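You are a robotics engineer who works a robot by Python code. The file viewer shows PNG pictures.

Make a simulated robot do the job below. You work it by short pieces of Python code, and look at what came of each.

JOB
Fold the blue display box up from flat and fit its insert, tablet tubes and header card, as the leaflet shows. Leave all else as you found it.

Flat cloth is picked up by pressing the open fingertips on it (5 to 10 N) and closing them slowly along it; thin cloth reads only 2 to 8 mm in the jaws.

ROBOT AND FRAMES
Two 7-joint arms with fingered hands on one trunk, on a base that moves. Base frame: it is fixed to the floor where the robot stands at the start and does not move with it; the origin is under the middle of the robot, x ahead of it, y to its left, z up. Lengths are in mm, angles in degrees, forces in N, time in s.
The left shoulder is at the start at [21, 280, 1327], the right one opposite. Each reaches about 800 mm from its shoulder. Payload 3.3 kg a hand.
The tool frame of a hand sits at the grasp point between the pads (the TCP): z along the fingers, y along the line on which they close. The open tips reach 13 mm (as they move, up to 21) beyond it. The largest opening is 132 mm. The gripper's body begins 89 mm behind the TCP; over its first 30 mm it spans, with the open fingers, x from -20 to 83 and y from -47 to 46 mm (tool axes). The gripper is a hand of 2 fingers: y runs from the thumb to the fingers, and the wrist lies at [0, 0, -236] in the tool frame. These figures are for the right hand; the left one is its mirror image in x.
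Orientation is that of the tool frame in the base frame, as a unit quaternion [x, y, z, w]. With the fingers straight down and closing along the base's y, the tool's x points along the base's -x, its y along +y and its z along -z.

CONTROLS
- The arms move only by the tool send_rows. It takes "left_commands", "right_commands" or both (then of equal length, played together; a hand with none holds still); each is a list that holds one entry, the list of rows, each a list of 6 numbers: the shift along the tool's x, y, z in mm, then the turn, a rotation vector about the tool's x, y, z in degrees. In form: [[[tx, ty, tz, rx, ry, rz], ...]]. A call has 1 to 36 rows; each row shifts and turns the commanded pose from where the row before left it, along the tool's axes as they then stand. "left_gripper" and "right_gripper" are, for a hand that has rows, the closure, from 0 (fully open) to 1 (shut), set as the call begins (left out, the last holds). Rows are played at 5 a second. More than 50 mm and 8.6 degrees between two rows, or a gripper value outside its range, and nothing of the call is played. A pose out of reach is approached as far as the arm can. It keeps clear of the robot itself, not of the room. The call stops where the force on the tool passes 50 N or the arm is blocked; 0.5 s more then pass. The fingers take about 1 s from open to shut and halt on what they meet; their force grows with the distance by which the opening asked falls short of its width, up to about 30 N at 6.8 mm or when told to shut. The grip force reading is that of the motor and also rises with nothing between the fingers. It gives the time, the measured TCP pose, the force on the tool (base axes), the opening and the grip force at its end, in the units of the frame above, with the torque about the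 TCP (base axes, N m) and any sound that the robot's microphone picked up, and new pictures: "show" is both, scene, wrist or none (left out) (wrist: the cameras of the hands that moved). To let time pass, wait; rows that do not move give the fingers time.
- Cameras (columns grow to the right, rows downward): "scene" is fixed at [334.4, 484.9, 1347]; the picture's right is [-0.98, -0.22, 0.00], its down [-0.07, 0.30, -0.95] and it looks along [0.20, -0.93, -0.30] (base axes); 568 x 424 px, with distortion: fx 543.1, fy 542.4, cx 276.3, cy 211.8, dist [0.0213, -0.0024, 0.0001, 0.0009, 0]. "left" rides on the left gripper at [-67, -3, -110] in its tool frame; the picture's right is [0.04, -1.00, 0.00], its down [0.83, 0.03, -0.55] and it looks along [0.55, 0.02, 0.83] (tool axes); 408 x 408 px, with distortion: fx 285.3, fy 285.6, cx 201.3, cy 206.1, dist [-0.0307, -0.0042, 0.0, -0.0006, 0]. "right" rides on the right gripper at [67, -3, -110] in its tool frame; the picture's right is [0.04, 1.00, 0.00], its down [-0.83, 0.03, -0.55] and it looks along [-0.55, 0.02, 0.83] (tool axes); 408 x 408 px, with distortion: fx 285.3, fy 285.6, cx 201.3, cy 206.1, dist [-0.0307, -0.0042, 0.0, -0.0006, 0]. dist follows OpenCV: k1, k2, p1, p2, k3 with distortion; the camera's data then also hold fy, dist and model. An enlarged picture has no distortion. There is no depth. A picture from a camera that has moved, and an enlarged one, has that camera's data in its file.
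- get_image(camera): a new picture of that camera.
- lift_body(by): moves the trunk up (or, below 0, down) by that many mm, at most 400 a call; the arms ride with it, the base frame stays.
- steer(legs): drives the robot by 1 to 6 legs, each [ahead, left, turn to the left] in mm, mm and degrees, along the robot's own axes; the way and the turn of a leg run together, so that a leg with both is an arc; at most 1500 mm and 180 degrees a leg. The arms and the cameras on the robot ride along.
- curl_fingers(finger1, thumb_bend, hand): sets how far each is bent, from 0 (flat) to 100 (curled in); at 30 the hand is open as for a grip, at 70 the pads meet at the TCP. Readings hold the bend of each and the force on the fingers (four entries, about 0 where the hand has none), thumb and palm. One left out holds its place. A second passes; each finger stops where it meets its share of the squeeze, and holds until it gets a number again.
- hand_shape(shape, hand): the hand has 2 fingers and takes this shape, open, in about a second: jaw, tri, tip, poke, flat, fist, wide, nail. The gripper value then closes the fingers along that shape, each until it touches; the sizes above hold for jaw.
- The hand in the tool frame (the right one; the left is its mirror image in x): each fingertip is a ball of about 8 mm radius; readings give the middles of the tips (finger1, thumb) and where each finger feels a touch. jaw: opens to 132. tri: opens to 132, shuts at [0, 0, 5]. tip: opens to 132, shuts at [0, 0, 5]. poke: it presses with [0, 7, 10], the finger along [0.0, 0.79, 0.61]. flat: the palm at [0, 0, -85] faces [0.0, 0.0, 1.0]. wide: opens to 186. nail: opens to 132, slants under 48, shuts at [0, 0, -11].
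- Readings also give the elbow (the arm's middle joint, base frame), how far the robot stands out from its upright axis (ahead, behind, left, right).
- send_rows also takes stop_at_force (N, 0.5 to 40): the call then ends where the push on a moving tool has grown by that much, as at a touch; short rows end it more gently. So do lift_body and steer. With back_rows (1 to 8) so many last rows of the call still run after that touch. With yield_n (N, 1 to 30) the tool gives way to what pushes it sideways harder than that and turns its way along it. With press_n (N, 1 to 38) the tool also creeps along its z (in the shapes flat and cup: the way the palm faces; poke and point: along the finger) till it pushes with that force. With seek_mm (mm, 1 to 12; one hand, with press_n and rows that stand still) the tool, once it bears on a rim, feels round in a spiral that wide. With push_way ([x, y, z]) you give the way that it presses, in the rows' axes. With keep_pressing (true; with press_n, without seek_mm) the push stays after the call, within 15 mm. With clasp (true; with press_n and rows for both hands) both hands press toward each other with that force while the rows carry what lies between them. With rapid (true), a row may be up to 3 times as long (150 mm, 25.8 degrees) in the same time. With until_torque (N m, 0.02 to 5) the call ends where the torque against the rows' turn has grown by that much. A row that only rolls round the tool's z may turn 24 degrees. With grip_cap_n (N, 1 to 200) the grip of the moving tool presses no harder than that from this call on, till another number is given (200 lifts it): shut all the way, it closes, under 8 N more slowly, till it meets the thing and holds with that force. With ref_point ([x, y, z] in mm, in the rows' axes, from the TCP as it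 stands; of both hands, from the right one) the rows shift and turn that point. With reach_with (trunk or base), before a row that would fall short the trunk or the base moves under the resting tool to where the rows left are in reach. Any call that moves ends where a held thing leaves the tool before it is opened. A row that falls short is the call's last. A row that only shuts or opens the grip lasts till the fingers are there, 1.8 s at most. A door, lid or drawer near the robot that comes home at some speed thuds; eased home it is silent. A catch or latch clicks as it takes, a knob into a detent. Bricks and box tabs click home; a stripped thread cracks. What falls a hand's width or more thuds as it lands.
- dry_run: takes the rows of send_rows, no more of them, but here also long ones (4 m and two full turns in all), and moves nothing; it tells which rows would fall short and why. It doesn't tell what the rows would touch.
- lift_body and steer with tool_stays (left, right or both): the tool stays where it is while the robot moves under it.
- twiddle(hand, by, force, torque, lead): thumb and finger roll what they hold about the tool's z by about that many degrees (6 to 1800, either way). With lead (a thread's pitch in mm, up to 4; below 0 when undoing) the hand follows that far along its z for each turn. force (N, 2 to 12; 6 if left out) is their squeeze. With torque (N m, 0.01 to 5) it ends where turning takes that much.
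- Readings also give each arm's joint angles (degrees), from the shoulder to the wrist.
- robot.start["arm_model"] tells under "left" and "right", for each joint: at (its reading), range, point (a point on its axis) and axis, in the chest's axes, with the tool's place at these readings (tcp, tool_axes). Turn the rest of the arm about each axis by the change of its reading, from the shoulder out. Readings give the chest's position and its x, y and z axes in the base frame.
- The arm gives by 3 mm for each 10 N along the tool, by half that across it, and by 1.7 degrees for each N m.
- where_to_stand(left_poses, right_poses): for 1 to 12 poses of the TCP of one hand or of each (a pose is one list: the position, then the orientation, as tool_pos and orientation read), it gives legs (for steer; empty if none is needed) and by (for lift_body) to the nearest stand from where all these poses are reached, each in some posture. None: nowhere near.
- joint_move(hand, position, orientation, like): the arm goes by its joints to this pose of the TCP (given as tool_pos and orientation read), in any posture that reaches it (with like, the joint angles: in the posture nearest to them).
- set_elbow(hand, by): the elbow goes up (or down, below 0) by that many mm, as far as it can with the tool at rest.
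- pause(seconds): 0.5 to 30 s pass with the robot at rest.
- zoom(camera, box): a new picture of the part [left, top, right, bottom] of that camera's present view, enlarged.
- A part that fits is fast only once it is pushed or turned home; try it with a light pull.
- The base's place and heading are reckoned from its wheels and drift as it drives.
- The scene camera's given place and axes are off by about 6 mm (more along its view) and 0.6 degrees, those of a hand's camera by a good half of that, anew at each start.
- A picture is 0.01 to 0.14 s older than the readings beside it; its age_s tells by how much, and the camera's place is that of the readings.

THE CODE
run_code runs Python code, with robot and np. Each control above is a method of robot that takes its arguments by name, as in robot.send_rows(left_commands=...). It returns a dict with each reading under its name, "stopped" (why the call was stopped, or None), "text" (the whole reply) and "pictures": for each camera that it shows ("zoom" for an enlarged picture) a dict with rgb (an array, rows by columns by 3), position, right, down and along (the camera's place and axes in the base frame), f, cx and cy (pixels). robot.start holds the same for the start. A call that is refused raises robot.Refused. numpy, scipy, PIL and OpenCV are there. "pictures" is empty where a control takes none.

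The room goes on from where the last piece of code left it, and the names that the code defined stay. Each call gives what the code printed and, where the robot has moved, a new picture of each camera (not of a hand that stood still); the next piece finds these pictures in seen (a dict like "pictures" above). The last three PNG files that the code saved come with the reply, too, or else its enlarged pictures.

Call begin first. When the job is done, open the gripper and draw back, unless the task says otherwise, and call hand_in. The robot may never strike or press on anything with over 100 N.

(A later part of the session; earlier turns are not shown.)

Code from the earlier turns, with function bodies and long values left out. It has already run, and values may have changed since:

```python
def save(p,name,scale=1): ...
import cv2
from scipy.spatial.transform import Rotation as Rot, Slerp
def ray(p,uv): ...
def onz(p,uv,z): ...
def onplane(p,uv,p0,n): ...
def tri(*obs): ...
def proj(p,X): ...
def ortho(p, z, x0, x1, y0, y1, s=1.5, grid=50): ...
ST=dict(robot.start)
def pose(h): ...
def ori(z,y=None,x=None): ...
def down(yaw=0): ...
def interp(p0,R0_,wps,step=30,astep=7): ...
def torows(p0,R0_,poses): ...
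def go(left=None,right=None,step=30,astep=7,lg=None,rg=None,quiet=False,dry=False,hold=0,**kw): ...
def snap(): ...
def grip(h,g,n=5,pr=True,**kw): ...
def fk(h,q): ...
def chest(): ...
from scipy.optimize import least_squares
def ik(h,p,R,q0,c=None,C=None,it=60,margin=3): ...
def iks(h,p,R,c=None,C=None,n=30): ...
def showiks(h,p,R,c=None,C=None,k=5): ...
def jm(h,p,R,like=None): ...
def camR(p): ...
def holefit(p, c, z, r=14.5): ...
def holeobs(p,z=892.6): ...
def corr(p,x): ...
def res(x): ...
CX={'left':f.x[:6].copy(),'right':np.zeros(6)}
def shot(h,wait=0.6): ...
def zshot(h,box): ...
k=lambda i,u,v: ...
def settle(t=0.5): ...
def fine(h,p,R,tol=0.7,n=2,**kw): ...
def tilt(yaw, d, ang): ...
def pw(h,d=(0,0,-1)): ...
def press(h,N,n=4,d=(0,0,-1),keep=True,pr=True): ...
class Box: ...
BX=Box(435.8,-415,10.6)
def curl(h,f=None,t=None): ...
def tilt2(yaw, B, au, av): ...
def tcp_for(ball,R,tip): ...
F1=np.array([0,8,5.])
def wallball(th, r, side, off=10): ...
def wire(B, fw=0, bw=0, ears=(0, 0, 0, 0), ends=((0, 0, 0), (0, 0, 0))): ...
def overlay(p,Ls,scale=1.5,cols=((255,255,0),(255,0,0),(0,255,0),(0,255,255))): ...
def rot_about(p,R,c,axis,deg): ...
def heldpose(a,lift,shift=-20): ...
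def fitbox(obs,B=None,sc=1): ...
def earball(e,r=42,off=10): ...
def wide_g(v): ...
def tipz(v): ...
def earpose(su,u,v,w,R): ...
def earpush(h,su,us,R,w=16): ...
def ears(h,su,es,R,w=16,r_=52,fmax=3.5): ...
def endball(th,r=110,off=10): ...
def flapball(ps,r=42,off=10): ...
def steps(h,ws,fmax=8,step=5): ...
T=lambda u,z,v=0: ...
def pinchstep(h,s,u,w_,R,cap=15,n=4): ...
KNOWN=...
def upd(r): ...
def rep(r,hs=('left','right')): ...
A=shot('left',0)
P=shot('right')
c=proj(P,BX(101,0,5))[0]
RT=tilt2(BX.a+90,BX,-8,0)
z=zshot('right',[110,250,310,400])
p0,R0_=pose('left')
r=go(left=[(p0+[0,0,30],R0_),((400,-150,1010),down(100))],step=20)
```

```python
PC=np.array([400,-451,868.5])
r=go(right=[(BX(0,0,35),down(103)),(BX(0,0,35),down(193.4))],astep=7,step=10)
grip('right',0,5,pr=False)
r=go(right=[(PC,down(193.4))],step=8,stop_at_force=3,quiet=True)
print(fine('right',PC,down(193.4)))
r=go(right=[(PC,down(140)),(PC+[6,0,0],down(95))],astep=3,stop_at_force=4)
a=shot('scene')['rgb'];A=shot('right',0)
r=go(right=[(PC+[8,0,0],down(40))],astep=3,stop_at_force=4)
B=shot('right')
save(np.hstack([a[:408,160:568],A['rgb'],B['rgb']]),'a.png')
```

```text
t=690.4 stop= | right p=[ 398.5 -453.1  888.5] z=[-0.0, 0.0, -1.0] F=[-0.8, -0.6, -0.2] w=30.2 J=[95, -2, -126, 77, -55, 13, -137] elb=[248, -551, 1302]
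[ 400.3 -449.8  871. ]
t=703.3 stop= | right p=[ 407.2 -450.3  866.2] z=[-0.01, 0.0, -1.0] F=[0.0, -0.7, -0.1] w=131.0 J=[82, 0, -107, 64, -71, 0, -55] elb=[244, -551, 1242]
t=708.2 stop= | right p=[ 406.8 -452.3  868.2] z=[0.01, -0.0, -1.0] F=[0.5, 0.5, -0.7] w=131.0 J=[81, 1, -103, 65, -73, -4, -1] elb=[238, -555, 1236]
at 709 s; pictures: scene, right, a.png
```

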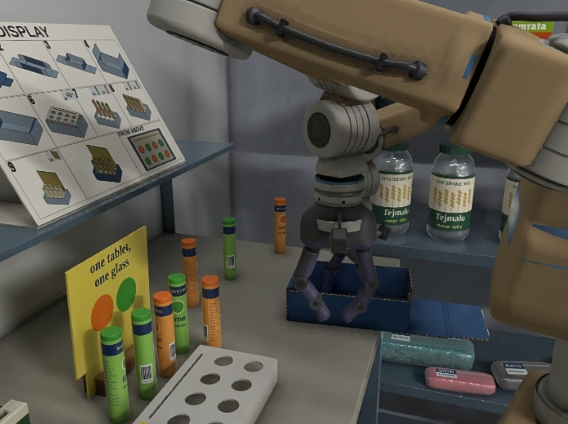

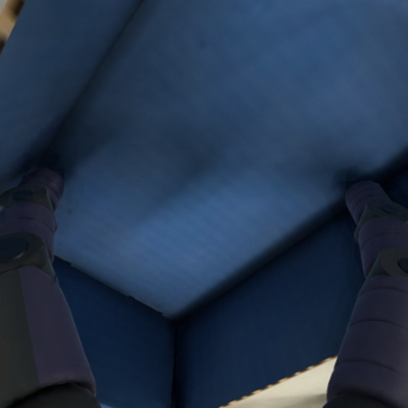

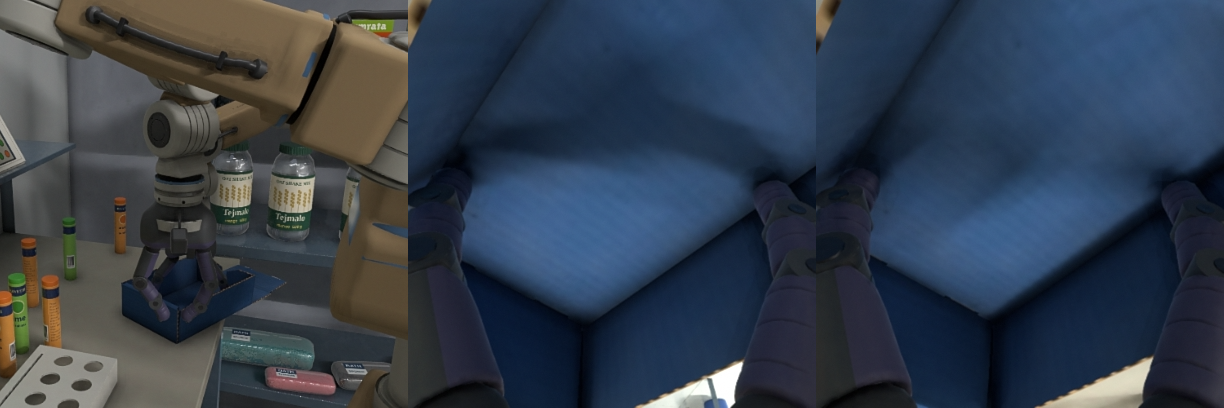

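```python
r=go(right=[(PC+[3,0,0],down(-37))],astep=3,stop_at_force=4)
r=go(right=[(PC+[3,0,2],down(-20)),(PC+[3,0,20],down(5)),(PC+[3,0,40],down(13))],astep=5,step=15,quiet=True)
BX.set(403,-451,13)
grip('right',0.75,4,pr=False)
r=go(right=[(BX(-35,0,45),down(103))],astep=7)
r=go(left=[(BX(170,0,135),down(103))],lg=0.2)
A=shot('left');save(overlay(A,[wire(BX,fw=86,bw=86,ears=(88,90,88,90),ends=((0,0,0),(90,90,90)))],2.2),'a.png')
```

```text
t=714.3 stop= | right p=[ 403.2 -451.2  868.3] z=[-0.0, -0.0, -1.0] F=[0.0, 0.3, 0.2] w=131.8 J=[79, 1, -101, 64, -75, -5, 75] elb=[239, -554, 1229]
t=722.7 stop= | right p=[ 410.7 -485.3  896.2] z=[-0.0, -0.0, -1.0] F=[0.0, 0.0, -0.2] w=32.4 J=[93, 0, -126, 70, -56, 14, -55] elb=[245, -558, 1304]
t=724.7 stop= | left p=[ 366.2 -287.8  989.1] z=[0.0, -0.0, -1.0] F=[-0.4, 0.4, -0.7] w=104.5 J=[102, -4, -107, 101, -70, 8, 53] elb=[445, -111, 1360]
at 725 s; pictures: scene, right, left, a.png
```

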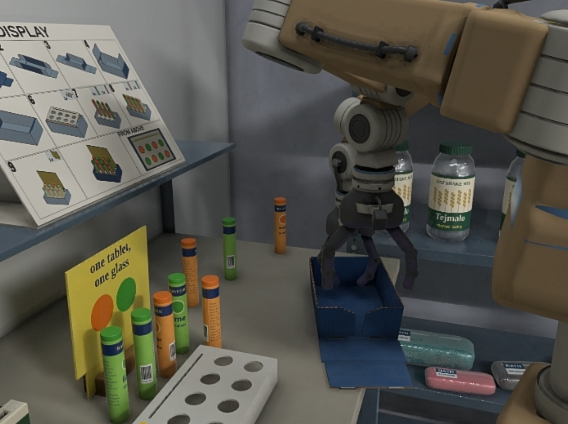

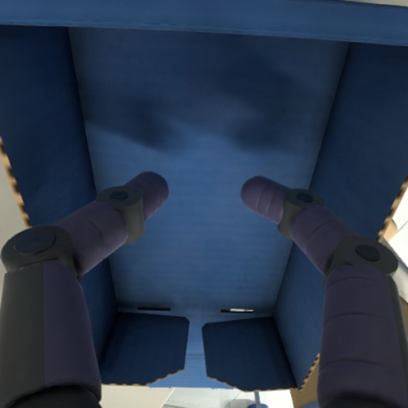

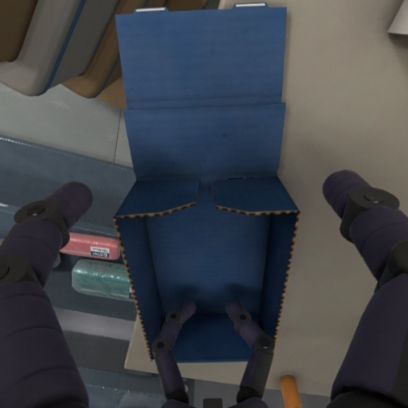

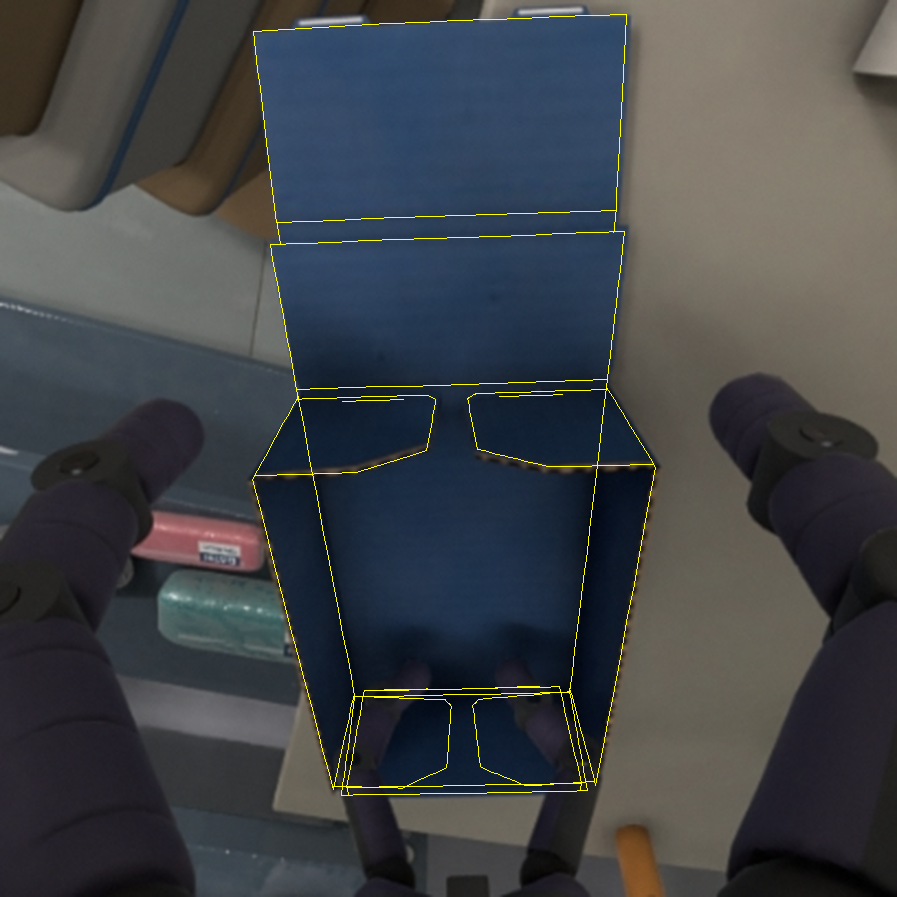

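```python
BX.set(403.4,-451,13)
RH=down(103)
r=go(right=[(BX(-35,0,25),RH)],step=10,quiet=True)
r=go(right=[(BX(-35,0,7),RH)],step=2.5,stop_at_force=3,quiet=True)
r=press('right',16)
curl('left',70,15);settle(2);print(ST['left_fingertips'])
RK=tilt2(BX.a,BX,-20,0)
T=lambda u,z,v=-10:(tcp_for(BX(u,v,z),RK,F1),RK)
w=[T(240,110),T(256,40),T(256,-16),T(226,-16)]
w2=[T(*endball(th)) for th in (5,20,35,50,65,80,90)]
r=go(left=w[:2],step=20)
r=go(left=w[2:],step=8,stop_at_force=4)
assert not r['stopped']
assert steps('left',w2[:4])
curl('left',None,50);settle(1.5);print(ST['left_fingertips'])
assert steps('left',w2[4:]+[T(*flapball(ps)) for ps in (15,30)])
save(zshot('scene',[270,230,440,400]),'b.png',1.3)
```

```text
t=728.3 stop=stopped in row 7 (right hand): the force on the tool changed by as much as was asked; the  | right p=[ 412.9 -485.2  866.9] z=[0.0, -0.0, -1.0] F=[0.5, -0.6, 0.1] w=33.7 J=[88, -1, -125, 64, -56, 11, -58] elb=[247, -551, 1278]
t=729.6 stop= | right p=[ 412.7 -486.4  864.2] z=[0.0, -0.01, -1.0] F=[-2.4, -1.1, 11.8] w=26.8 J=[87, -2, -126, 63, -56, 12, -59] elb=[243, -546, 1274]
left curl 70 15 [[-0.4, 7.9, 4.8], [0.1, -86.2, -1.0]] [70.0, 31.0] [0.0, 0.1, 0.0, 0.0, 0.0, 0.0]
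[[-0.4, 7.9, 4.8], [-0.5, -94.1, -6.3]]
t=737.8 stop= | left p=[ 336.3 -211.   901.2] z=[0.08, -0.33, -0.94] F=[-0.3, -0.4, 0.5] w=87.4 J=[87, 12, -124, 131, -52, -42, -35] elb=[487, -36, 1274]
t=741.7 stop= | left p=[ 346.5 -235.9  844.7] z=[0.08, -0.33, -0.94] F=[0.3, -0.2, -0.1] w=87.4 J=[75, 13, -123, 115, -44, -42, -53] elb=[475, -22, 1221]
f 0.8 0.0 Fuvw [ 1.5  0.3 -0.4] tcp [212.4 -11.4   5.4] []
f 1.4 0.1 Fuvw [ 0.8 -0.1 -0.6] tcp [208.5 -11.1  33.4] []
f 1.0 0.1 Fuvw [ 0.3 -0.5 -1.1] tcp [197.   -9.2  60.6] []
f 1.1 0.0 Fuvw [ 0.7  0.3 -0.9] tcp [182.  -11.2  84. ] []
left curl None 50 [[0.1, 14.1, 8.0], [0.2, -45.8, 6.0]] [65.0, 49.0] [0.9, 0.0, 0.1, 0.0, 0.0, 0.0]
[[0.1, 14.1, 8.0], [0.0, -41.2, 4.6]]
f 1.0 0.1 Fuvw [ 1.1 -0.3 -0.5] tcp [156.   -8.6 102.5] []
f 1.1 0.0 Fuvw [0.6 0.1 0.2] tcp [130.8 -10.1 110.5] []
f 0.7 0.0 Fuvw [ 0.8  0.1 -0.1] tcp [113.2  -9.7 117.7] []
f 1.8 0.1 Fuvw [1.6 0.  0.6] tcp [ 96.9 -11.1 110.3] []
f 3.1 0.1 Fuvw [ 3.2 -0.9  0.8] tcp [ 86.5 -10.9 111.4] []
at 760 s; pictures: scene, right, left, b.png
```

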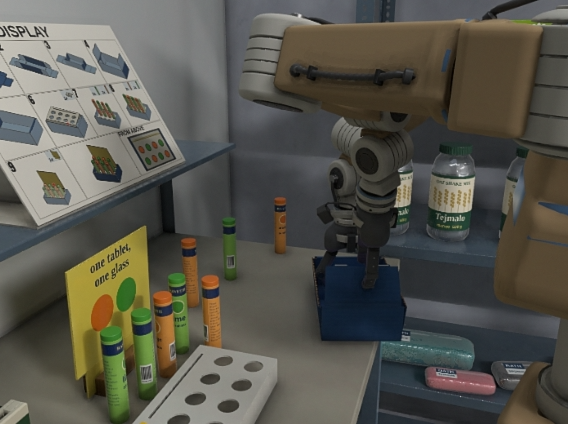

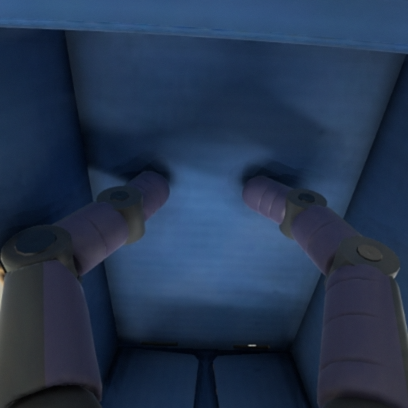

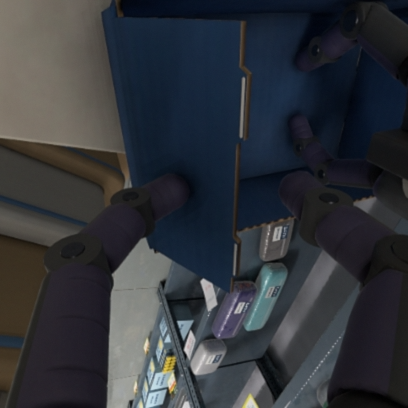

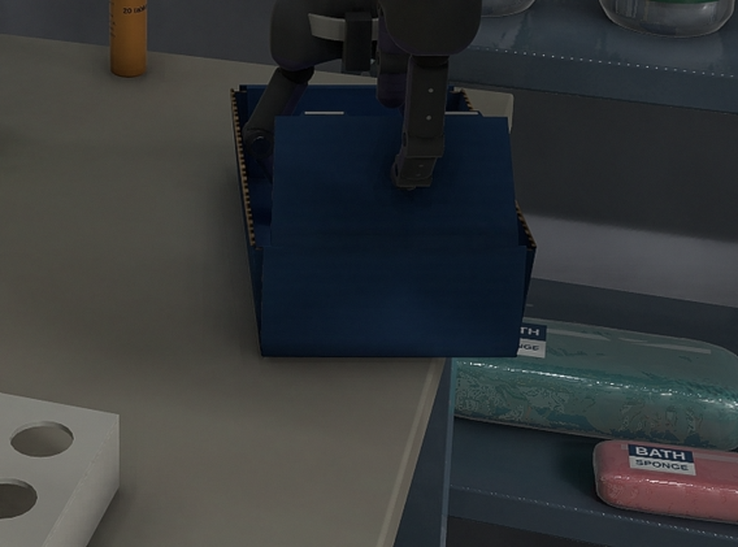

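```python
F1b=np.array(ST['left_fingertips'][0]);print(F1b)
T=lambda u,z,v=-10:(tcp_for(BX(u,v,z),RK,F1b),RK)
assert steps('left',[T(*flapball(ps,44)) for ps in (50,70,88,102)])
a=zshot('scene',[270,230,440,400])['rgb']
r=go(left=[T(*flapball(ps,44)) for ps in (80,55,30,5)]+[T(135,122),T(165,150)],step=6,quiet=True)
r=upd(robot.hand_shape(shape='jaw',hand='left'));grip('left',0.71,5)
A=shot('left',0.5)
save(np.hstack([cv2.resize(a,(612,612)),overlay(A,[wire(BX,fw=86,bw=86,ears=(90,90,90,90),ends=((68,45,12),(90,90,90)))],1.5)]),'a.png')
```

```text
[ 0.1 16.6  7.8]
f 2.2 0.0 Fuvw [1.9 0.3 1.2] tcp [ 63.6  -7.7 111.7] []
f 1.7 0.1 Fuvw [1.1 0.1 1.4] tcp [ 52.3 -10.2  99.1] []
f 1.3 0.1 Fuvw [1.  0.1 1.7] tcp [ 48.  -10.9  88.3] []
f 1.4 0.0 Fuvw [ 0.  -0.4  1.5] tcp [46.  -9.4 74.8] []
left 0.71 t 775.8 [[0.0, 27.3, 5.4], [0.4, -27.9, 3.8]] [59.0, 58.0] 39.2 0.1 [0.0, 0.1, 0.1, 0.0, 0.0, 0.0] None
at 776 s; pictures: scene, left, a.png
```

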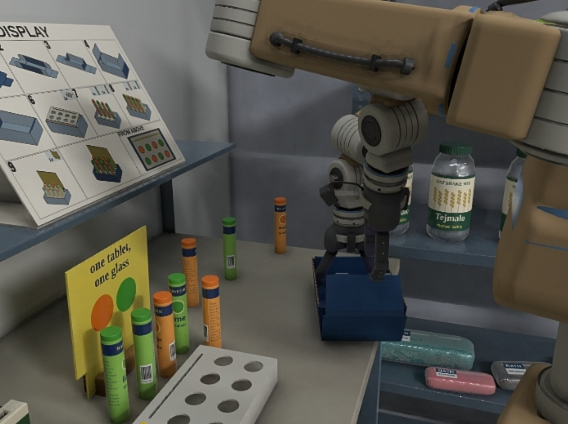

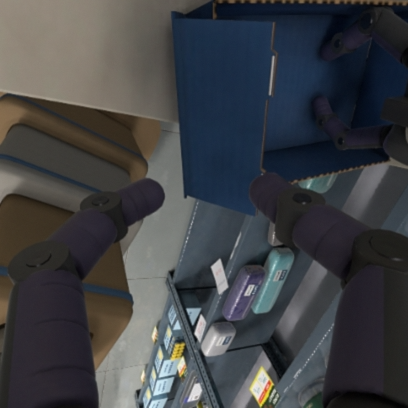

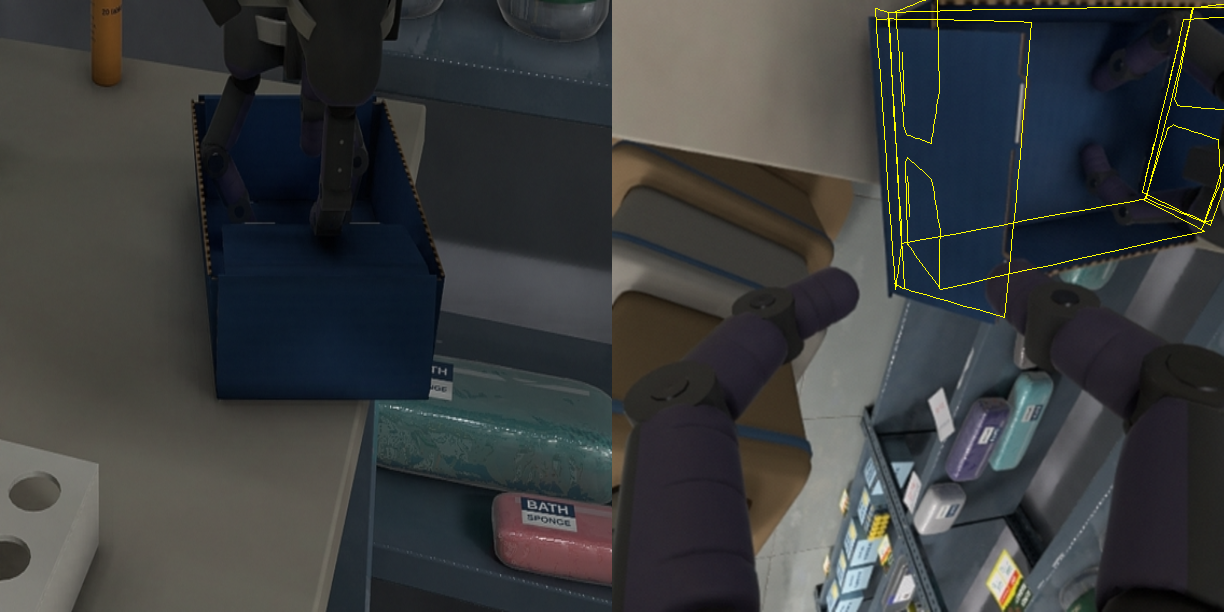

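```python
c=BX(0.5,-2.5);BX.set(c[0],c[1],13)
RK=tilt2(BX.a,BX,-12,0);TT=np.array([0,-27.3,5])
T=lambda u,z,v=0:(tcp_for(BX(u,v,z),RK,TT),RK)
r=go(left=[T(145,140),T(133,106)],step=10,quiet=True)
assert steps('left',[T(*flapball(ps,38)) for ps in (20,45,70,90,105,120,130)])
pinchstep('left',22,97.5,37,RK)
pinchstep('left',18,101,32,tilt2(BX.a,BX,-9,0))
A=shot('left',0.5);B=shot('right',0)
```

```text
f 0.0 0.3 Fuvw [-0.   0.3  0.5] tcp [126.2   1.8  99.6] []
f 0.0 0.4 Fuvw [ 0.4  0.3 -0.2] tcp [112.7  -0.6  96.4] []
f 0.0 1.0 Fuvw [ 0.8 -0.2  0.7] tcp [99.3  1.  82.5] []
f 0.0 1.2 Fuvw [-0.  -0.3  1.3] tcp [94.6  1.2 72.4] []
f 0.5 2.1 Fuvw [0.8 0.6 2.6] tcp [91.5 -2.1 62. ] []
f 0.0 2.2 Fuvw [ 0.  -0.8  3.6] tcp [92.7  0.6 49.2] []
f 0.1 2.9 Fuvw [-1.4 -0.5  3.1] tcp [96.  -1.3 44.6] []
22 w 26.4 tips [array([116.8,  -0. ,  28.4]), array([78.9, -0.1, 37.4])] f 3.5 2.2 Fuvw [ 1.3 -1.1  1.7] []
18 w 23.2 tips [array([116.1,   0.4,  28.2]), array([85.8,  0.7, 33.7])] f 13.6 8.9 Fuvw [ 4.9 -0.9  3.5] []
at 793 s; pictures: scene, left
```

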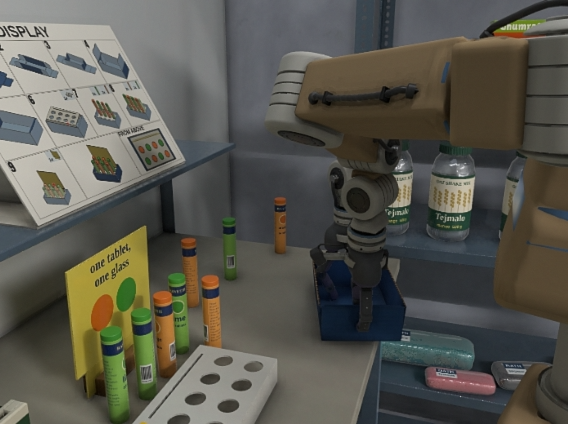

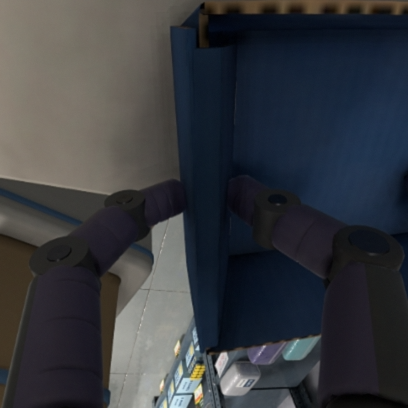

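```python
RK2=tilt2(BX.a,BX,-5,0)
r=pinchstep('left',8,104,35,RK2,cap=20,n=6)
r=pinchstep('left',8,104.5,35.5,RK2,cap=30,n=8)
z=zshot('right',[110,290,310,400]);save(z,'a.png',1.5)
```

```text
8 w 20.9 tips [array([116.9,   0.8,  29.3]), array([87.3,  0.3, 32.4])] f 15.8 14.3 Fuvw [1.2 1.8 1.1] []
8 w 13.7 tips [array([113. ,  -1. ,  28.4]), array([94.8, -0.7, 31.8])] f 23.6 20.1 Fuvw [ 1.1  1.3 -0.1] []
at 797 s; pictures: scene, left, a.png
```

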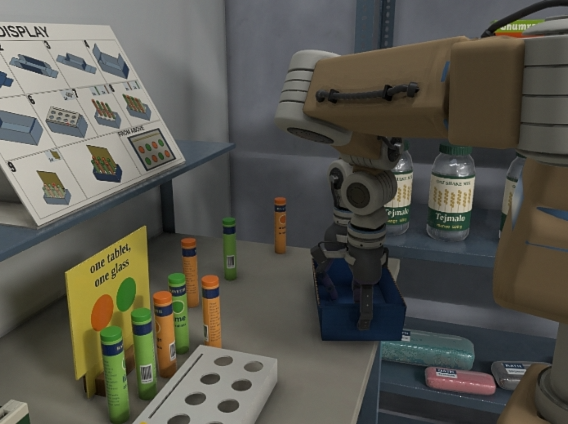

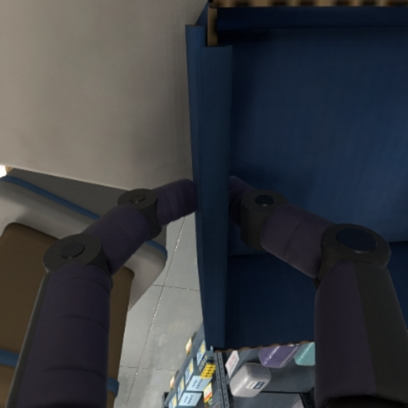

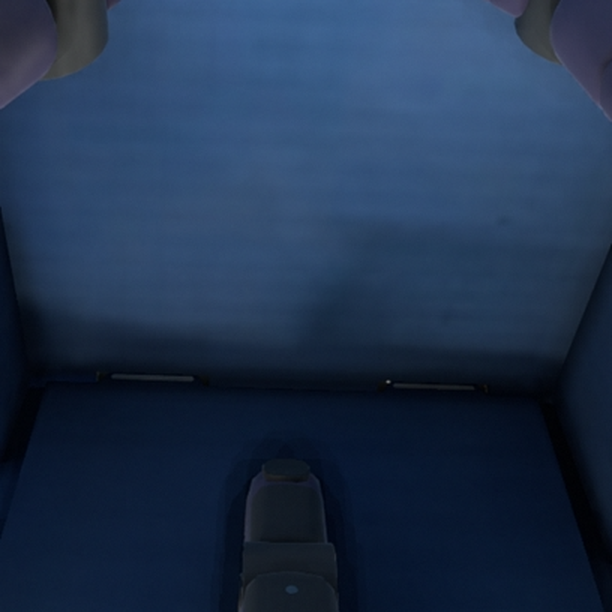

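```python
grip('left',0.85,5);grip('left',0.72,5)
p0,R0_=pose('left')
RT=tilt2(BX.a+90,BX,-8,0)
r=go(left=[(p0+[0,0,65],R0_)],step=15,quiet=True)
r=go(left=[(BX(106,22,98),RT)],step=15,lg=0.9)
r=go(left=[(BX(105.5,22,66),RT)],step=2.5,stop_at_force=3);print(BX.inv(pose('left')[0]))
r=press('left',12,keep=False,n=6);print(BX.inv(pose('left')[0]),r['left_finger forces'])
z=zshot('right',[110,270,310,408]);save(z['rgb'][::-1,::-1].copy(),'a.png',1.8)
```

```text
>> heard: click, click
left 0.85 t 798.3 [[-0.8, 13.5, 4.4], [0.6, -12.0, 2.0]] [68.0, 66.0] 17.4 0.0 [1.2, 0.1, 0.0, 0.0, 0.4, 0.0] None
left 0.72 t 799.9 [[0.4, 26.0, 6.3], [-0.3, -26.5, 5.6]] [59.0, 59.0] 36.5 0.1 [0.0, 0.0, 0.0, 0.0, 0.0, 0.1] None
t=804.4 stop= | left p=[ 397.8 -342.3  952.2] z=[0.03, -0.13, -0.99] F=[0.0, 0.2, 0.7] w=14.1 J=[92, -5, -104, 87, -70, -3, 39] elb=[447, -120, 1303]
t=807.2 stop=stopped in row 12 (left hand): the force on the tool changed by as much as was asked; the  | left p=[ 397.5 -343.8  930.1] z=[0.04, -0.14, -0.99] F=[-0.1, 0.3, 2.0] w=13.0 J=[89, -5, -106, 85, -68, -6, 38] elb=[445, -118, 1294]
[105.3  20.9  76.8]
t=808.6 stop= | left p=[ 397.4 -344.3  929.6] z=[0.04, -0.14, -0.99] F=[0.9, -0.3, 11.3] w=14.2 J=[89, -5, -106, 85, -68, -6, 38] elb=[444, -120, 1288]
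[104.8  20.7  76.3] [6.1, 0.0, 0.0, 0.0, 5.2, 0.0]
at 809 s; pictures: scene, left, a.png
```

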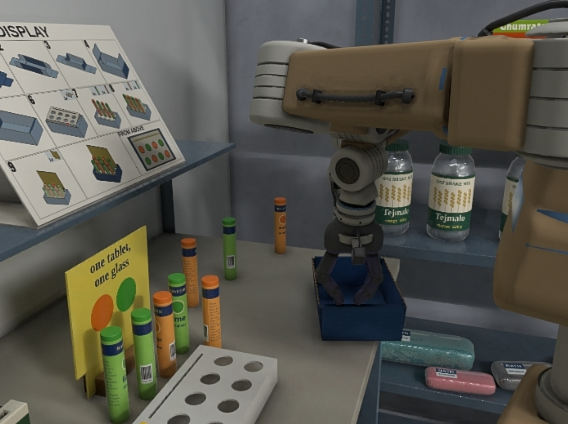

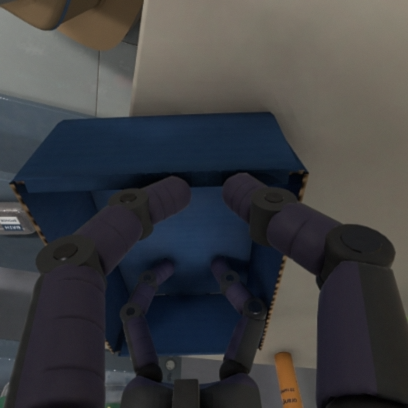

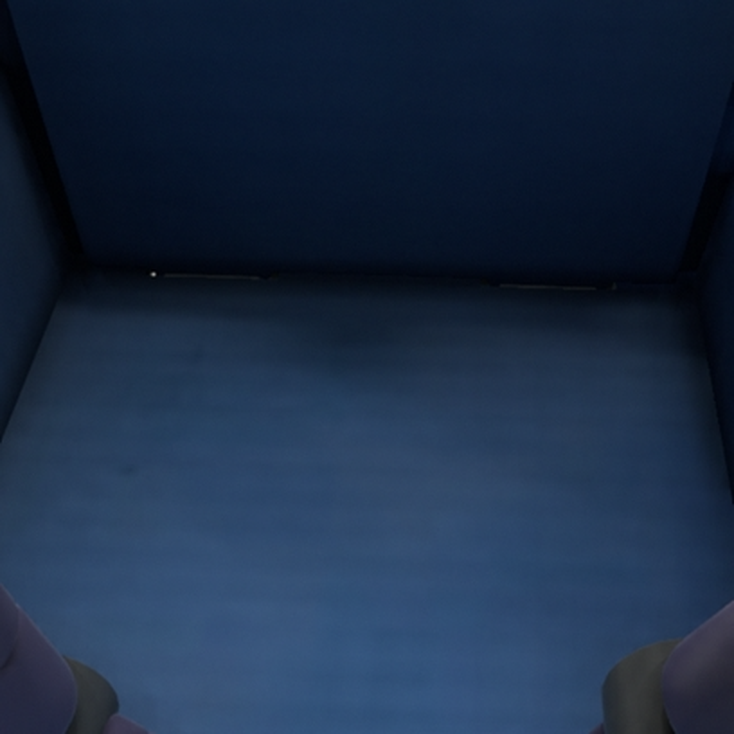

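```python
p0,R0_=pose('left');r=go(left=[(p0+[0,0,25],R0_)],step=10,quiet=True)
p0,R0_=pose('right');r=go(right=[(p0+[0,0,120],R0_),((450,-530,1030),down(60))],step=15)
RG=tilt2(BX.a,BX,-5,0)
r=go(left=[(BX(105.5,0,100),RG)],lg=0.72,astep=8,quiet=True)
B2=Box(448,-330,-5.5);RG2=tilt2(B2.a,B2,-5,0)
w=[(BX(105,0,48),RG),(BX(105,0,51),RG),(B2(105,0,51),RG2),(B2(105,0,48),RG2)]
r=go(left=w,dry=True,step=10)
r=go(left=w[:1],step=8,stop_at_force=3)
r=grip('left',0.95,8,grip_cap_n=12)
r=go(left=w[1:3],step=8,astep=2,stop_at_force=6)
```

```text
t=813.7 stop= | right p=[ 445.4 -529.2 1022.9] z=[-0.0, 0.01, -1.0] F=[-0.5, -0.5, 0.0] w=32.8 J=[104, 2, -116, 59, -74, 25, -28] elb=[237, -562, 1363]
every row is in reach
left fingertips at the last pose, as now bent (base frame): [[460.0, -200.0, 895.0], [455.0, -253.0, 899.0]]
t=819.6 stop= | left p=[ 376.  -349.1  902.1] z=[0.02, -0.09, -1.0] F=[0.0, -0.2, 0.0] w=37.4 J=[93, -14, -121, 82, -55, 3, -44] elb=[418, -151, 1307]
left 0.95 t 822.2 [[-0.4, 10.9, 3.9], [-0.5, -10.2, 3.9]] [69.0, 68.0] 10.5 11.1 [8.9, 0.0, 0.0, 0.0, 8.8, 0.0] None
t=829.3 stop= | left p=[ 459.  -224.6  906. ] z=[-0.01, -0.09, -1.0] F=[-1.0, 0.1, 0.2] w=10.4 J=[99, 12, -128, 101, -48, 0, -73] elb=[487, -36, 1328]
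at 829 s; pictures: scene, right, left
```

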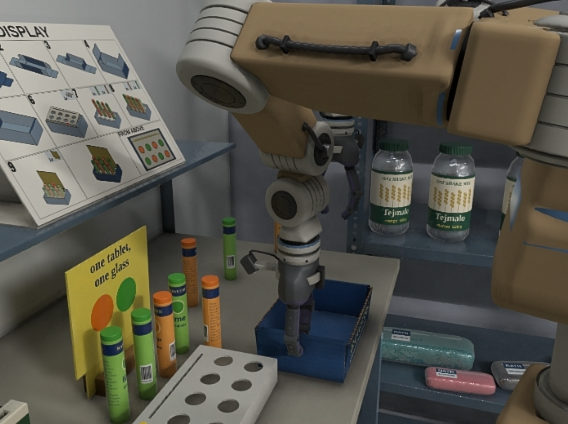

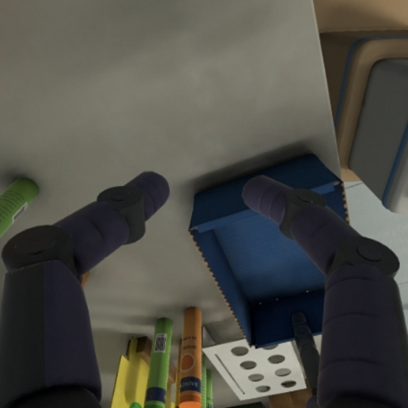

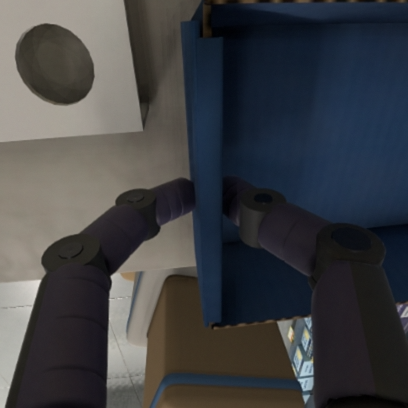

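```python
r=go(left=[(B2(105,0,48),RG2)],step=2,stop_at_force=3,quiet=True)
grip('left',0.72,5)
p0,R0_=pose('left')
r=go(left=[(p0+[0,0,70],R0_),((410,-220,1030),down(60))],right=[((430,-510,1060),down(30))],step=15)
r=upd(robot.lift_body(by=50))
a=np.radians(ST['robot x, y, heading'][2]);d=np.array([98,-7.])
r=upd(robot.steer(legs=[[float(d@[np.cos(a),np.sin(a)]),float(d@[-np.sin(a),np.cos(a)]),0]]));rep(r);print(r['robot x, y, heading'],r['chest position'])
BX.set(448,-330,-5.5)
r=go(left=[((455,-200,1010),down(84.5))],lg=0.1)
A=shot('left')
r=go(left=[((560,-30,1040),down(84.5))])
B=shot('left')
save(overlay(A,[wire(BX,fw=86,bw=86,ears=(90,90,90,90),ends=((90,90,90),(90,90,90)))],2.2),'a.png')
save(ortho(B,890.7,480,660,-230,10,4,20),'b.png')
```

```text
left 0.72 t 832.1 [[0.4, 25.9, 5.1], [0.8, -26.2, 5.4]] [59.0, 59.0] 35.9 0.1 [0.0, 0.0, 0.1, 0.1, 0.0, 0.0] None
t=835.7 stop= | left p=[ 408.9 -221.7 1029.8] z=[0.0, 0.01, -1.0] F=[-0.3, 0.2, 0.1] w=36.4 J=[112, 11, -108, 115, -69, 14, 8] elb=[468, -39, 1398] | right p=[ 429.  -509.9 1060.2] z=[0.0, -0.0, -1.0] F=[0.0, -0.4, 0.1] w=32.8 J=[112, 4, -117, 71, -73, 28, 11] elb=[223, -570, 1396]
t=838.7 stop= | left p=[ 512.5 -226.6 1078.1] z=[-0.0, 0.01, -1.0] F=[0.1, -0.2, 1.2] w=36.4 J=[102, 13, -95, 113, -84, 10, 5] elb=[582, -41, 1405] | right p=[ 534.  -517.  1109.1] z=[0.0, 0.0, -1.0] F=[-1.0, 0.8, -0.1] w=32.8 J=[107, 5, -106, 65, -84, 20, 5] elb=[329, -578, 1422]
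[169.3, -198.8, -25.1] [178.3, -201.5, 1348.5]
t=840.0 stop= | left p=[ 454.9 -200.2 1012.1] z=[0.0, -0.0, -1.0] F=[-0.3, 0.1, 0.1] w=118.6 J=[101, 8, -111, 126, -68, -3, 45] elb=[576, -67, 1394]
t=842.5 stop= | left p=[ 557.3  -30.6 1037.5] z=[0.0, -0.0, -1.0] F=[-0.8, -0.9, -0.2] w=118.6 J=[113, 52, -121, 135, -71, 1, 9] elb=[571, 161, 1411]
at 843 s; pictures: scene, right, left, a.png, b.png
```

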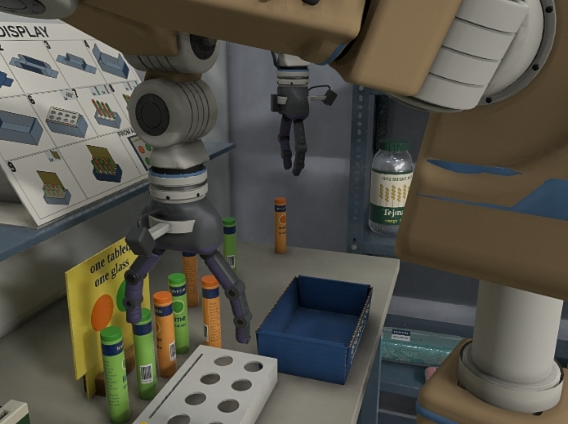

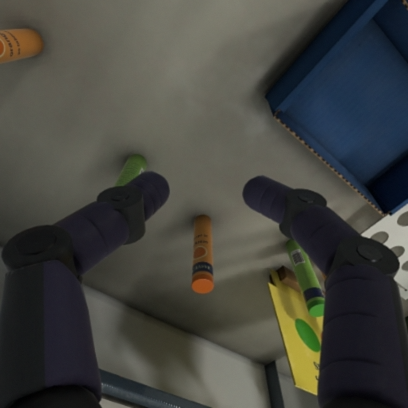

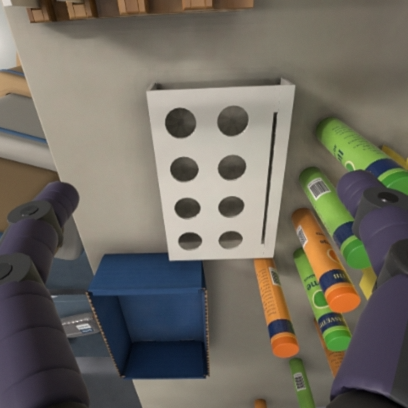

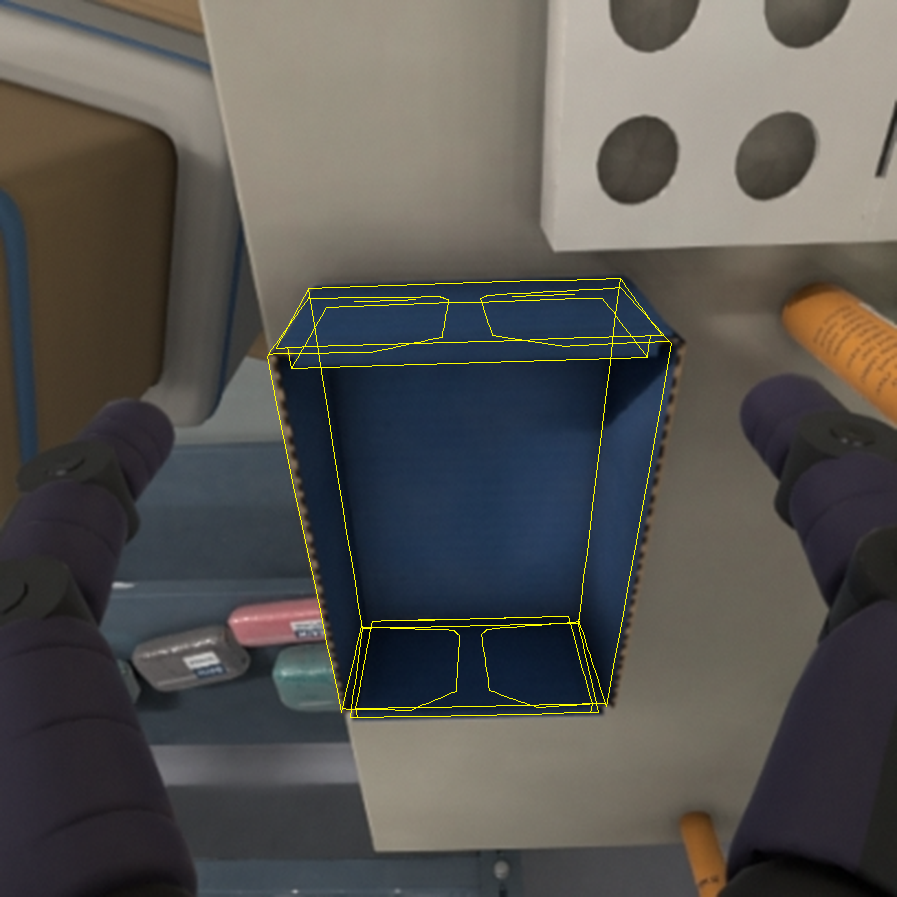

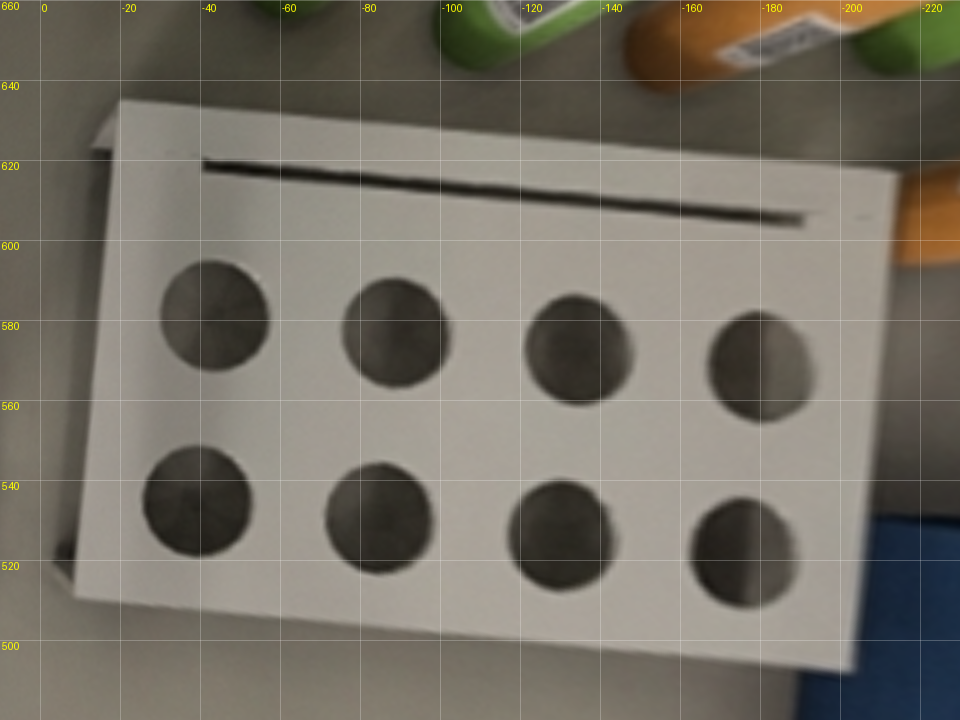

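```python
r=go(left=[((540,-100,1010),down(21.5))],lg=0.35)
settle(1);p0,R0_=pose('left');print(p0)
cum=np.zeros(3)
for d in [(0,0,0),(0,0,-1),(0,0,-1),(0,0,-3),(0,0,1),(0,0,1),(0,0,3),(1,0,0),(1,0,0),(-1,0,0),(-1,0,0),(0,2,0),(0,-2,0),(0,0,-20),(0,0,20),(0,0,0)]:
    cum+=d
    r=upd(robot.send_rows(left_commands=[[list(map(float,R0_.inv().apply(d)))+[0,0,0]]]));a=pose('left')[0]-p0-cum
    settle(0.6);print(d,a,pose('left')[0]-p0-cum,np.degrees((R0_.inv()*pose('left')[1]).as_rotvec()),ST['chest position'][2])
```

```text
t=845.5 stop= | left p=[ 541.7 -100.7 1010.9] z=[-0.0, -0.0, -1.0] F=[-1.3, -0.3, 0.6] w=85.8 J=[105, 35, -119, 129, -67, -3, -44] elb=[594, 76, 1400]
[ 541.8 -100.3 1010.9]
(0, 0, 0) [0.1 0.  0. ] [0. 0. 0.] [0. 0. 0.] 1347.5
(0, 0, -1) [-1.9  0.4  2. ] [-2.1  0.4  1.9] [0. 0. 0.] 1347.5
(0, 0, -1) [-0.3  0.9  0.5] [-0.4  0.9  0.5] [0. 0. 0.] 1347.5
(0, 0, -3) [-1.5  1.5  1. ] [-1.4  1.4  1.2] [0. 0. 0.] 1347.5
(0, 0, 1) [-1.4  1.3  0.2] [-1.4  1.4  0.2] [0. 0. 0.] 1347.5
(0, 0, 1) [ 0.6 -0.7  1.1] [ 0.5 -0.5  1. ] [0. 0. 0.] 1347.5
(0, 0, 3) [-1.3  0.4  2.2] [-1.2  0.4  2.2] [0. 0. 0.] 1347.5
(1, 0, 0) [-2.2  0.4  2.2] [-2.2  0.4  2.1] [0. 0. 0.] 1347.5
(1, 0, 0) [-0.5  0.5  0.5] [-0.5  0.5  0.5] [0. 0. 0.] 1347.5
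(-1, 0, 0) [-1.2  0.5  0.4] [-1.2  0.6  0.3] [0. 0. 0.] 1347.5
(-1, 0, 0) [-2.   0.6  0.9] [-2.   0.5  1. ] [0. 0. 0.] 1347.5
(0, 2, 0) [-0.4  1.3  0. ] [-0.4  1.3  0.1] [0. 0. 0.] 1347.5
(0, -2, 0) [-0.7  1.7  0.9] [-0.6  1.8  0.9] [0. 0. 0.] 1347.5
(0, 0, -20) [-0.7 -1.4  1. ] [-0.8 -1.4  1. ] [0. 0. 0.] 1347.5
(0, 0, 20) [0.4 0.7 1.2] [0.6 0.8 0.8] [0. 0. 0.] 1347.7
(0, 0, 0) [0.7 0.7 0.7] [0.7 0.7 0.7] [0. 0. 0.] 1347.7
at 864 s; pictures: scene, left
```

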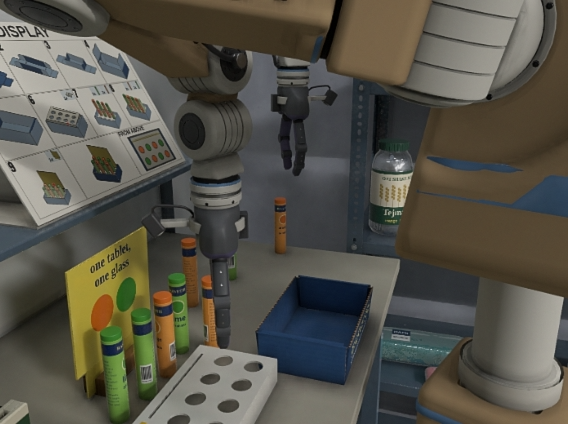

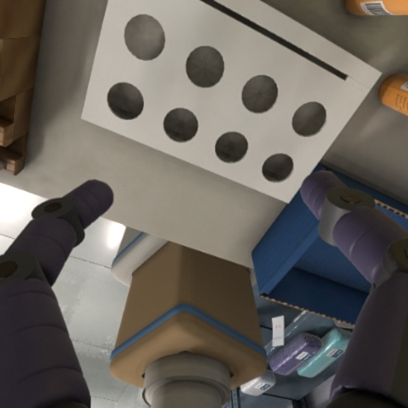

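```python
def mpose(h): return np.array(ST[h+'_tool_pos'],float),Rot.from_quat(ST[h+'_orientation'])
MOUNT={}
for h in('left','right'):
    settle(0.5);p=robot.get_image(camera=h)['pictures'][h];q,Q=mpose(h)
    MOUNT[h]=(Q.inv().apply(p['position']-q),Q.as_matrix().T@camR(p));print(h,MOUNT[h][0].round(2).tolist(),MOUNT[h][1].round(3).tolist())
EST={}
def reset(h): q,Q=mpose(h);EST[h]=[q,Q,1]
def pose(h): return EST[h][0].copy(),EST[h][1]
def fuse(h,p,R,nmax=8):
    q,Q=mpose(h);d=q-p;e=(Q*R.inv()).as_rotvec()
    if np.linalg.norm(d)>5 or np.degrees(np.linalg.norm(e))>1.5: reset(h);print('   (reset',h,d,np.degrees(e),')');return
    n=min(EST[h][2]+1,nmax);EST[h]=[p+d/n,Rot.from_rotvec(e/n)*R,n]
reset('left');reset('right')
def go(left=None,right=None,step=30,astep=7,lg=None,rg=None,quiet=False,dry=False,hold=0,nofuse=False,**kw):
    rows={};ps={}
    for h,w in(('left',left),('right',right)):
        if w is None: continue
        p,R=pose(h);ps[h]=interp(p,R,w,step,astep);rows[h]=torows(p,R,ps[h])
    n=max(len(v) for v in rows.values())+hold
    for h in rows: rows[h]+= [[0.]*6]*(n-len(rows[h]))
    for i in range(0,n,36):
        a=dict(kw)
        for h in rows: a[h+'_commands']=[rows[h][i:i+36]]
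        if dry:
            r=robot.dry_run(**a);print(r['text'].split('\n')[0]);return r
        if lg is not None:a['left_gripper']=lg
        if rg is not None:a['right_gripper']=rg
        r=upd(robot.send_rows(**a))
        if r['stopped']:break
    for h in rows:
        if r['stopped'] or 'press_n' in kw: reset(h)
        elif nofuse: EST[h][:2]=ps[h][-1]
        else: fuse(h,*ps[h][-1])
    if not quiet or r['stopped']: rep(r,list(rows))
    return r
def dither(h,n=4):
    p,R=pose(h)
    for i in range(n):
        q=pose(h)[0];go(**{h:[(q+[0,0,0.8 if i%2==0 else -0.8],pose(h)[1])]},quiet=True)
def at(h,p,R,n=4):
    # settle on a pose, averaging the readings
    for i in range(n): go(**{h:[(np.array(p)+[0,0,0.8*((n-1-i)%2)],R)]},quiet=True)
def camfix(p,h):
    q,Q=pose(h);p=dict(p);p['position']=q+Q.apply(MOUNT[h][0]);p['right'],p['down'],p['along']=(Q.as_matrix()@MOUNT[h][1]).T
    p=corr(p,CX[h]);p['tcp']=q;p['R']=Q;return p
def shot(h,wait=0.6):
    if wait: settle(wait)
    p=robot.get_image(camera=h)['pictures'][h]
    return p if h=='scene' else camfix(p,h)
def zshot(h,box):
    p=robot.zoom(camera=h,box=[int(b) for b in box])['pictures']['zoom']
    return p if h=='scene' else camfix(p,h)
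_press=press
def press(h,*a,**k): r=_press(h,*a,**k);reset(h);return r
ZI=890.7
HUV=[(u,v) for v in(-35.8,11) for u in(69,23,-23,-69)]
def fitinsert(p,I,z,idx=range(8),pr=True):
    obs=[];mod=[]
    for i in idx:
        c,rr=holefit(p,I(*HUV[i])[:2],z)
        if abs(rr-13.7)<0.7: obs.append(c);mod.append(HUV[i])
    obs=np.array(obs);mod=np.array(mod)
    def rs(x):
        b=Box(*x[:3]);return (np.array([b(*(m*x[3]))[:2] for m in mod])-obs).ravel()
    f=least_squares(rs,[I.c[0],I.c[1],I.a,1],loss='soft_l1',f_scale=0.3)
    if pr: print('insert',f.x.round(2).tolist(),'scale %.4f'%f.x[3],'n',len(obs),'rms %.2f'%np.std(f.fun))
    return f.x
IN=Box(563.6,-111.8,-5.35)
res_=[]
for pos,yaw in [((600,-80,1015),21.5),((560,-30,1015),84.5),((490,-90,1015),160)]:
    go(left=[(pos,down(yaw))],quiet=True,lg=0.2);at('left',pos,down(yaw),6);P=shot('left');res_.append((P,fitinsert(P,IN,ZI)))
```

```text
left [-65.96, -3.6, -108.3] [[0.041, 0.831, 0.554], [-0.999, 0.036, 0.021], [-0.003, -0.554, 0.832]]
right [66.94, -2.77, -110.46] [[0.043, -0.832, -0.553], [0.999, 0.037, 0.021], [0.003, -0.554, 0.833]]
insert [562.68, -114.64, -5.14, 1.0] scale 0.9959 n 8 rms 0.21
insert [565.48, -112.1, -5.25, 0.99] scale 0.9949 n 8 rms 0.13
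insert [565.48, -109.98, -5.2, 0.99] scale 0.9921 n 8 rms 0.13
at 881 s; pictures: scene, left
```

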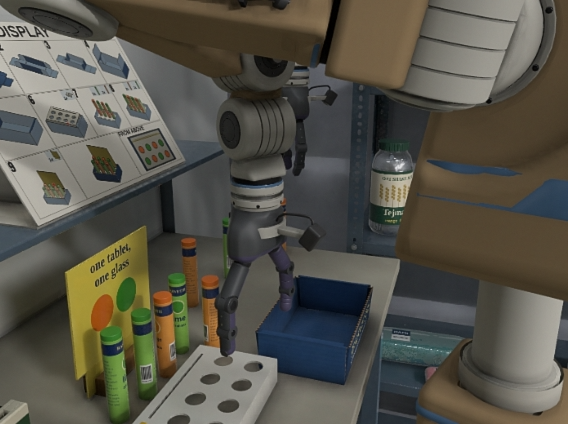

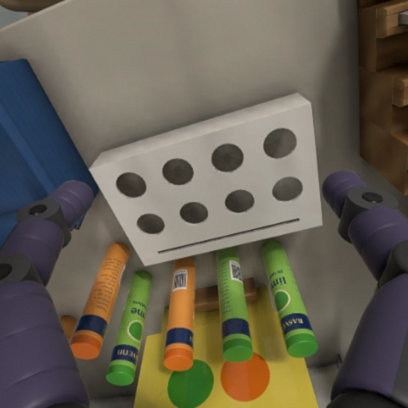

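```python
def orth(M): U,_,V=np.linalg.svd(M);return U@V
MOUNT={'left':(np.array([-67,-3,-110.]),orth(np.array([[0.04,0.833,0.552],[-0.999,0.033,0.022],[0,-0.553,0.833]]))),
       'right':(np.array([67,-3,-110.]),orth(np.array([[0.04,-0.833,-0.552],[0.999,0.033,0.022],[0,-0.553,0.833]])))}
def recam(p,h,x=None):
    p=dict(p);q,Q=p['tcp'],p['R'];p['position']=q+Q.apply(MOUNT[h][0]);p['right'],p['down'],p['along']=(Q.as_matrix()@MOUNT[h][1]).T
    return corr(p,CX[h] if x is None else x)
V=[a for a,b in res_]
for pos,yaw in [((510,-115,945),175),((545,-75,945),100)]:
    go(left=[(np.array(pos)*[1,1,0]+[0,0,1015],down(yaw))],quiet=True,lg=0.6)
    go(left=[(pos,down(yaw))],quiet=True);at('left',pos,down(yaw),6);V.append(shot('left'))
OBS=[]
for k,p in enumerate(V):
    p=recam(p,'left')
    for i in range(8):
        c,rr=holefit(p,IN(*HUV[i])[:2],ZI);uv=proj(p,[*c,ZI])[0]
        if abs(rr-13.7)<0.5 and 30<uv.min() and uv.max()<378 and np.linalg.norm(c-IN(*HUV[i])[:2])<4 and (k<3 or uv[1]<150 or 160<uv[0]<250): OBS.append((k,i,uv))
print([sum(o[0]==k for o in OBS) for k in range(5)])
x0=CX['left'].copy()
def res(x):
    P=np.c_[x[6:22].reshape(8,2),np.full(8,x[22])];C=[recam(p,'left',x[:6]) for p in V]
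    dzt=(MOUNT['left'][1]@x[:3])[2]
    return np.r_[np.concatenate([proj(C[k],P[i])[0]-uv for k,i,uv in OBS]),(x[:3]-x0[:3])/3,x[3:6]/0.35,(dzt-3.6)*5]
f=least_squares(res,np.r_[x0,np.ravel([IN(*m)[:2] for m in HUV]),ZI],loss='soft_l1');print(x0,f.x.round(2).tolist(),np.std(f.fun))
CX['left']=f.x[:6].copy();ZI=f.x[22]
for p in V[:3]: fitinsert(recam(p,'left'),IN,ZI)
```

```text
[8, 8, 8, 1, 6]
[-1.6 -1.4  3.4  0.  -0.1 -0.2] [-3.31, -1.7, 3.19, 0.41, -0.03, -0.29, 533.65, -38.78, 529.45, -85.06, 525.54, -131.75, 521.41, -177.95, 580.83, -42.85, 576.54, -89.41, 572.59, -135.63, 568.54, -181.96, 887.19] 0.45917081556888617
insert [563.26, -111.99, -4.88, 1.01] scale 1.0118 n 8 rms 0.13
insert [563.39, -110.8, -5.04, 1.01] scale 1.0075 n 8 rms 0.07
insert [563.83, -111.76, -5.0, 1.01] scale 1.0089 n 8 rms 0.12
at 893 s; pictures: scene, left
```

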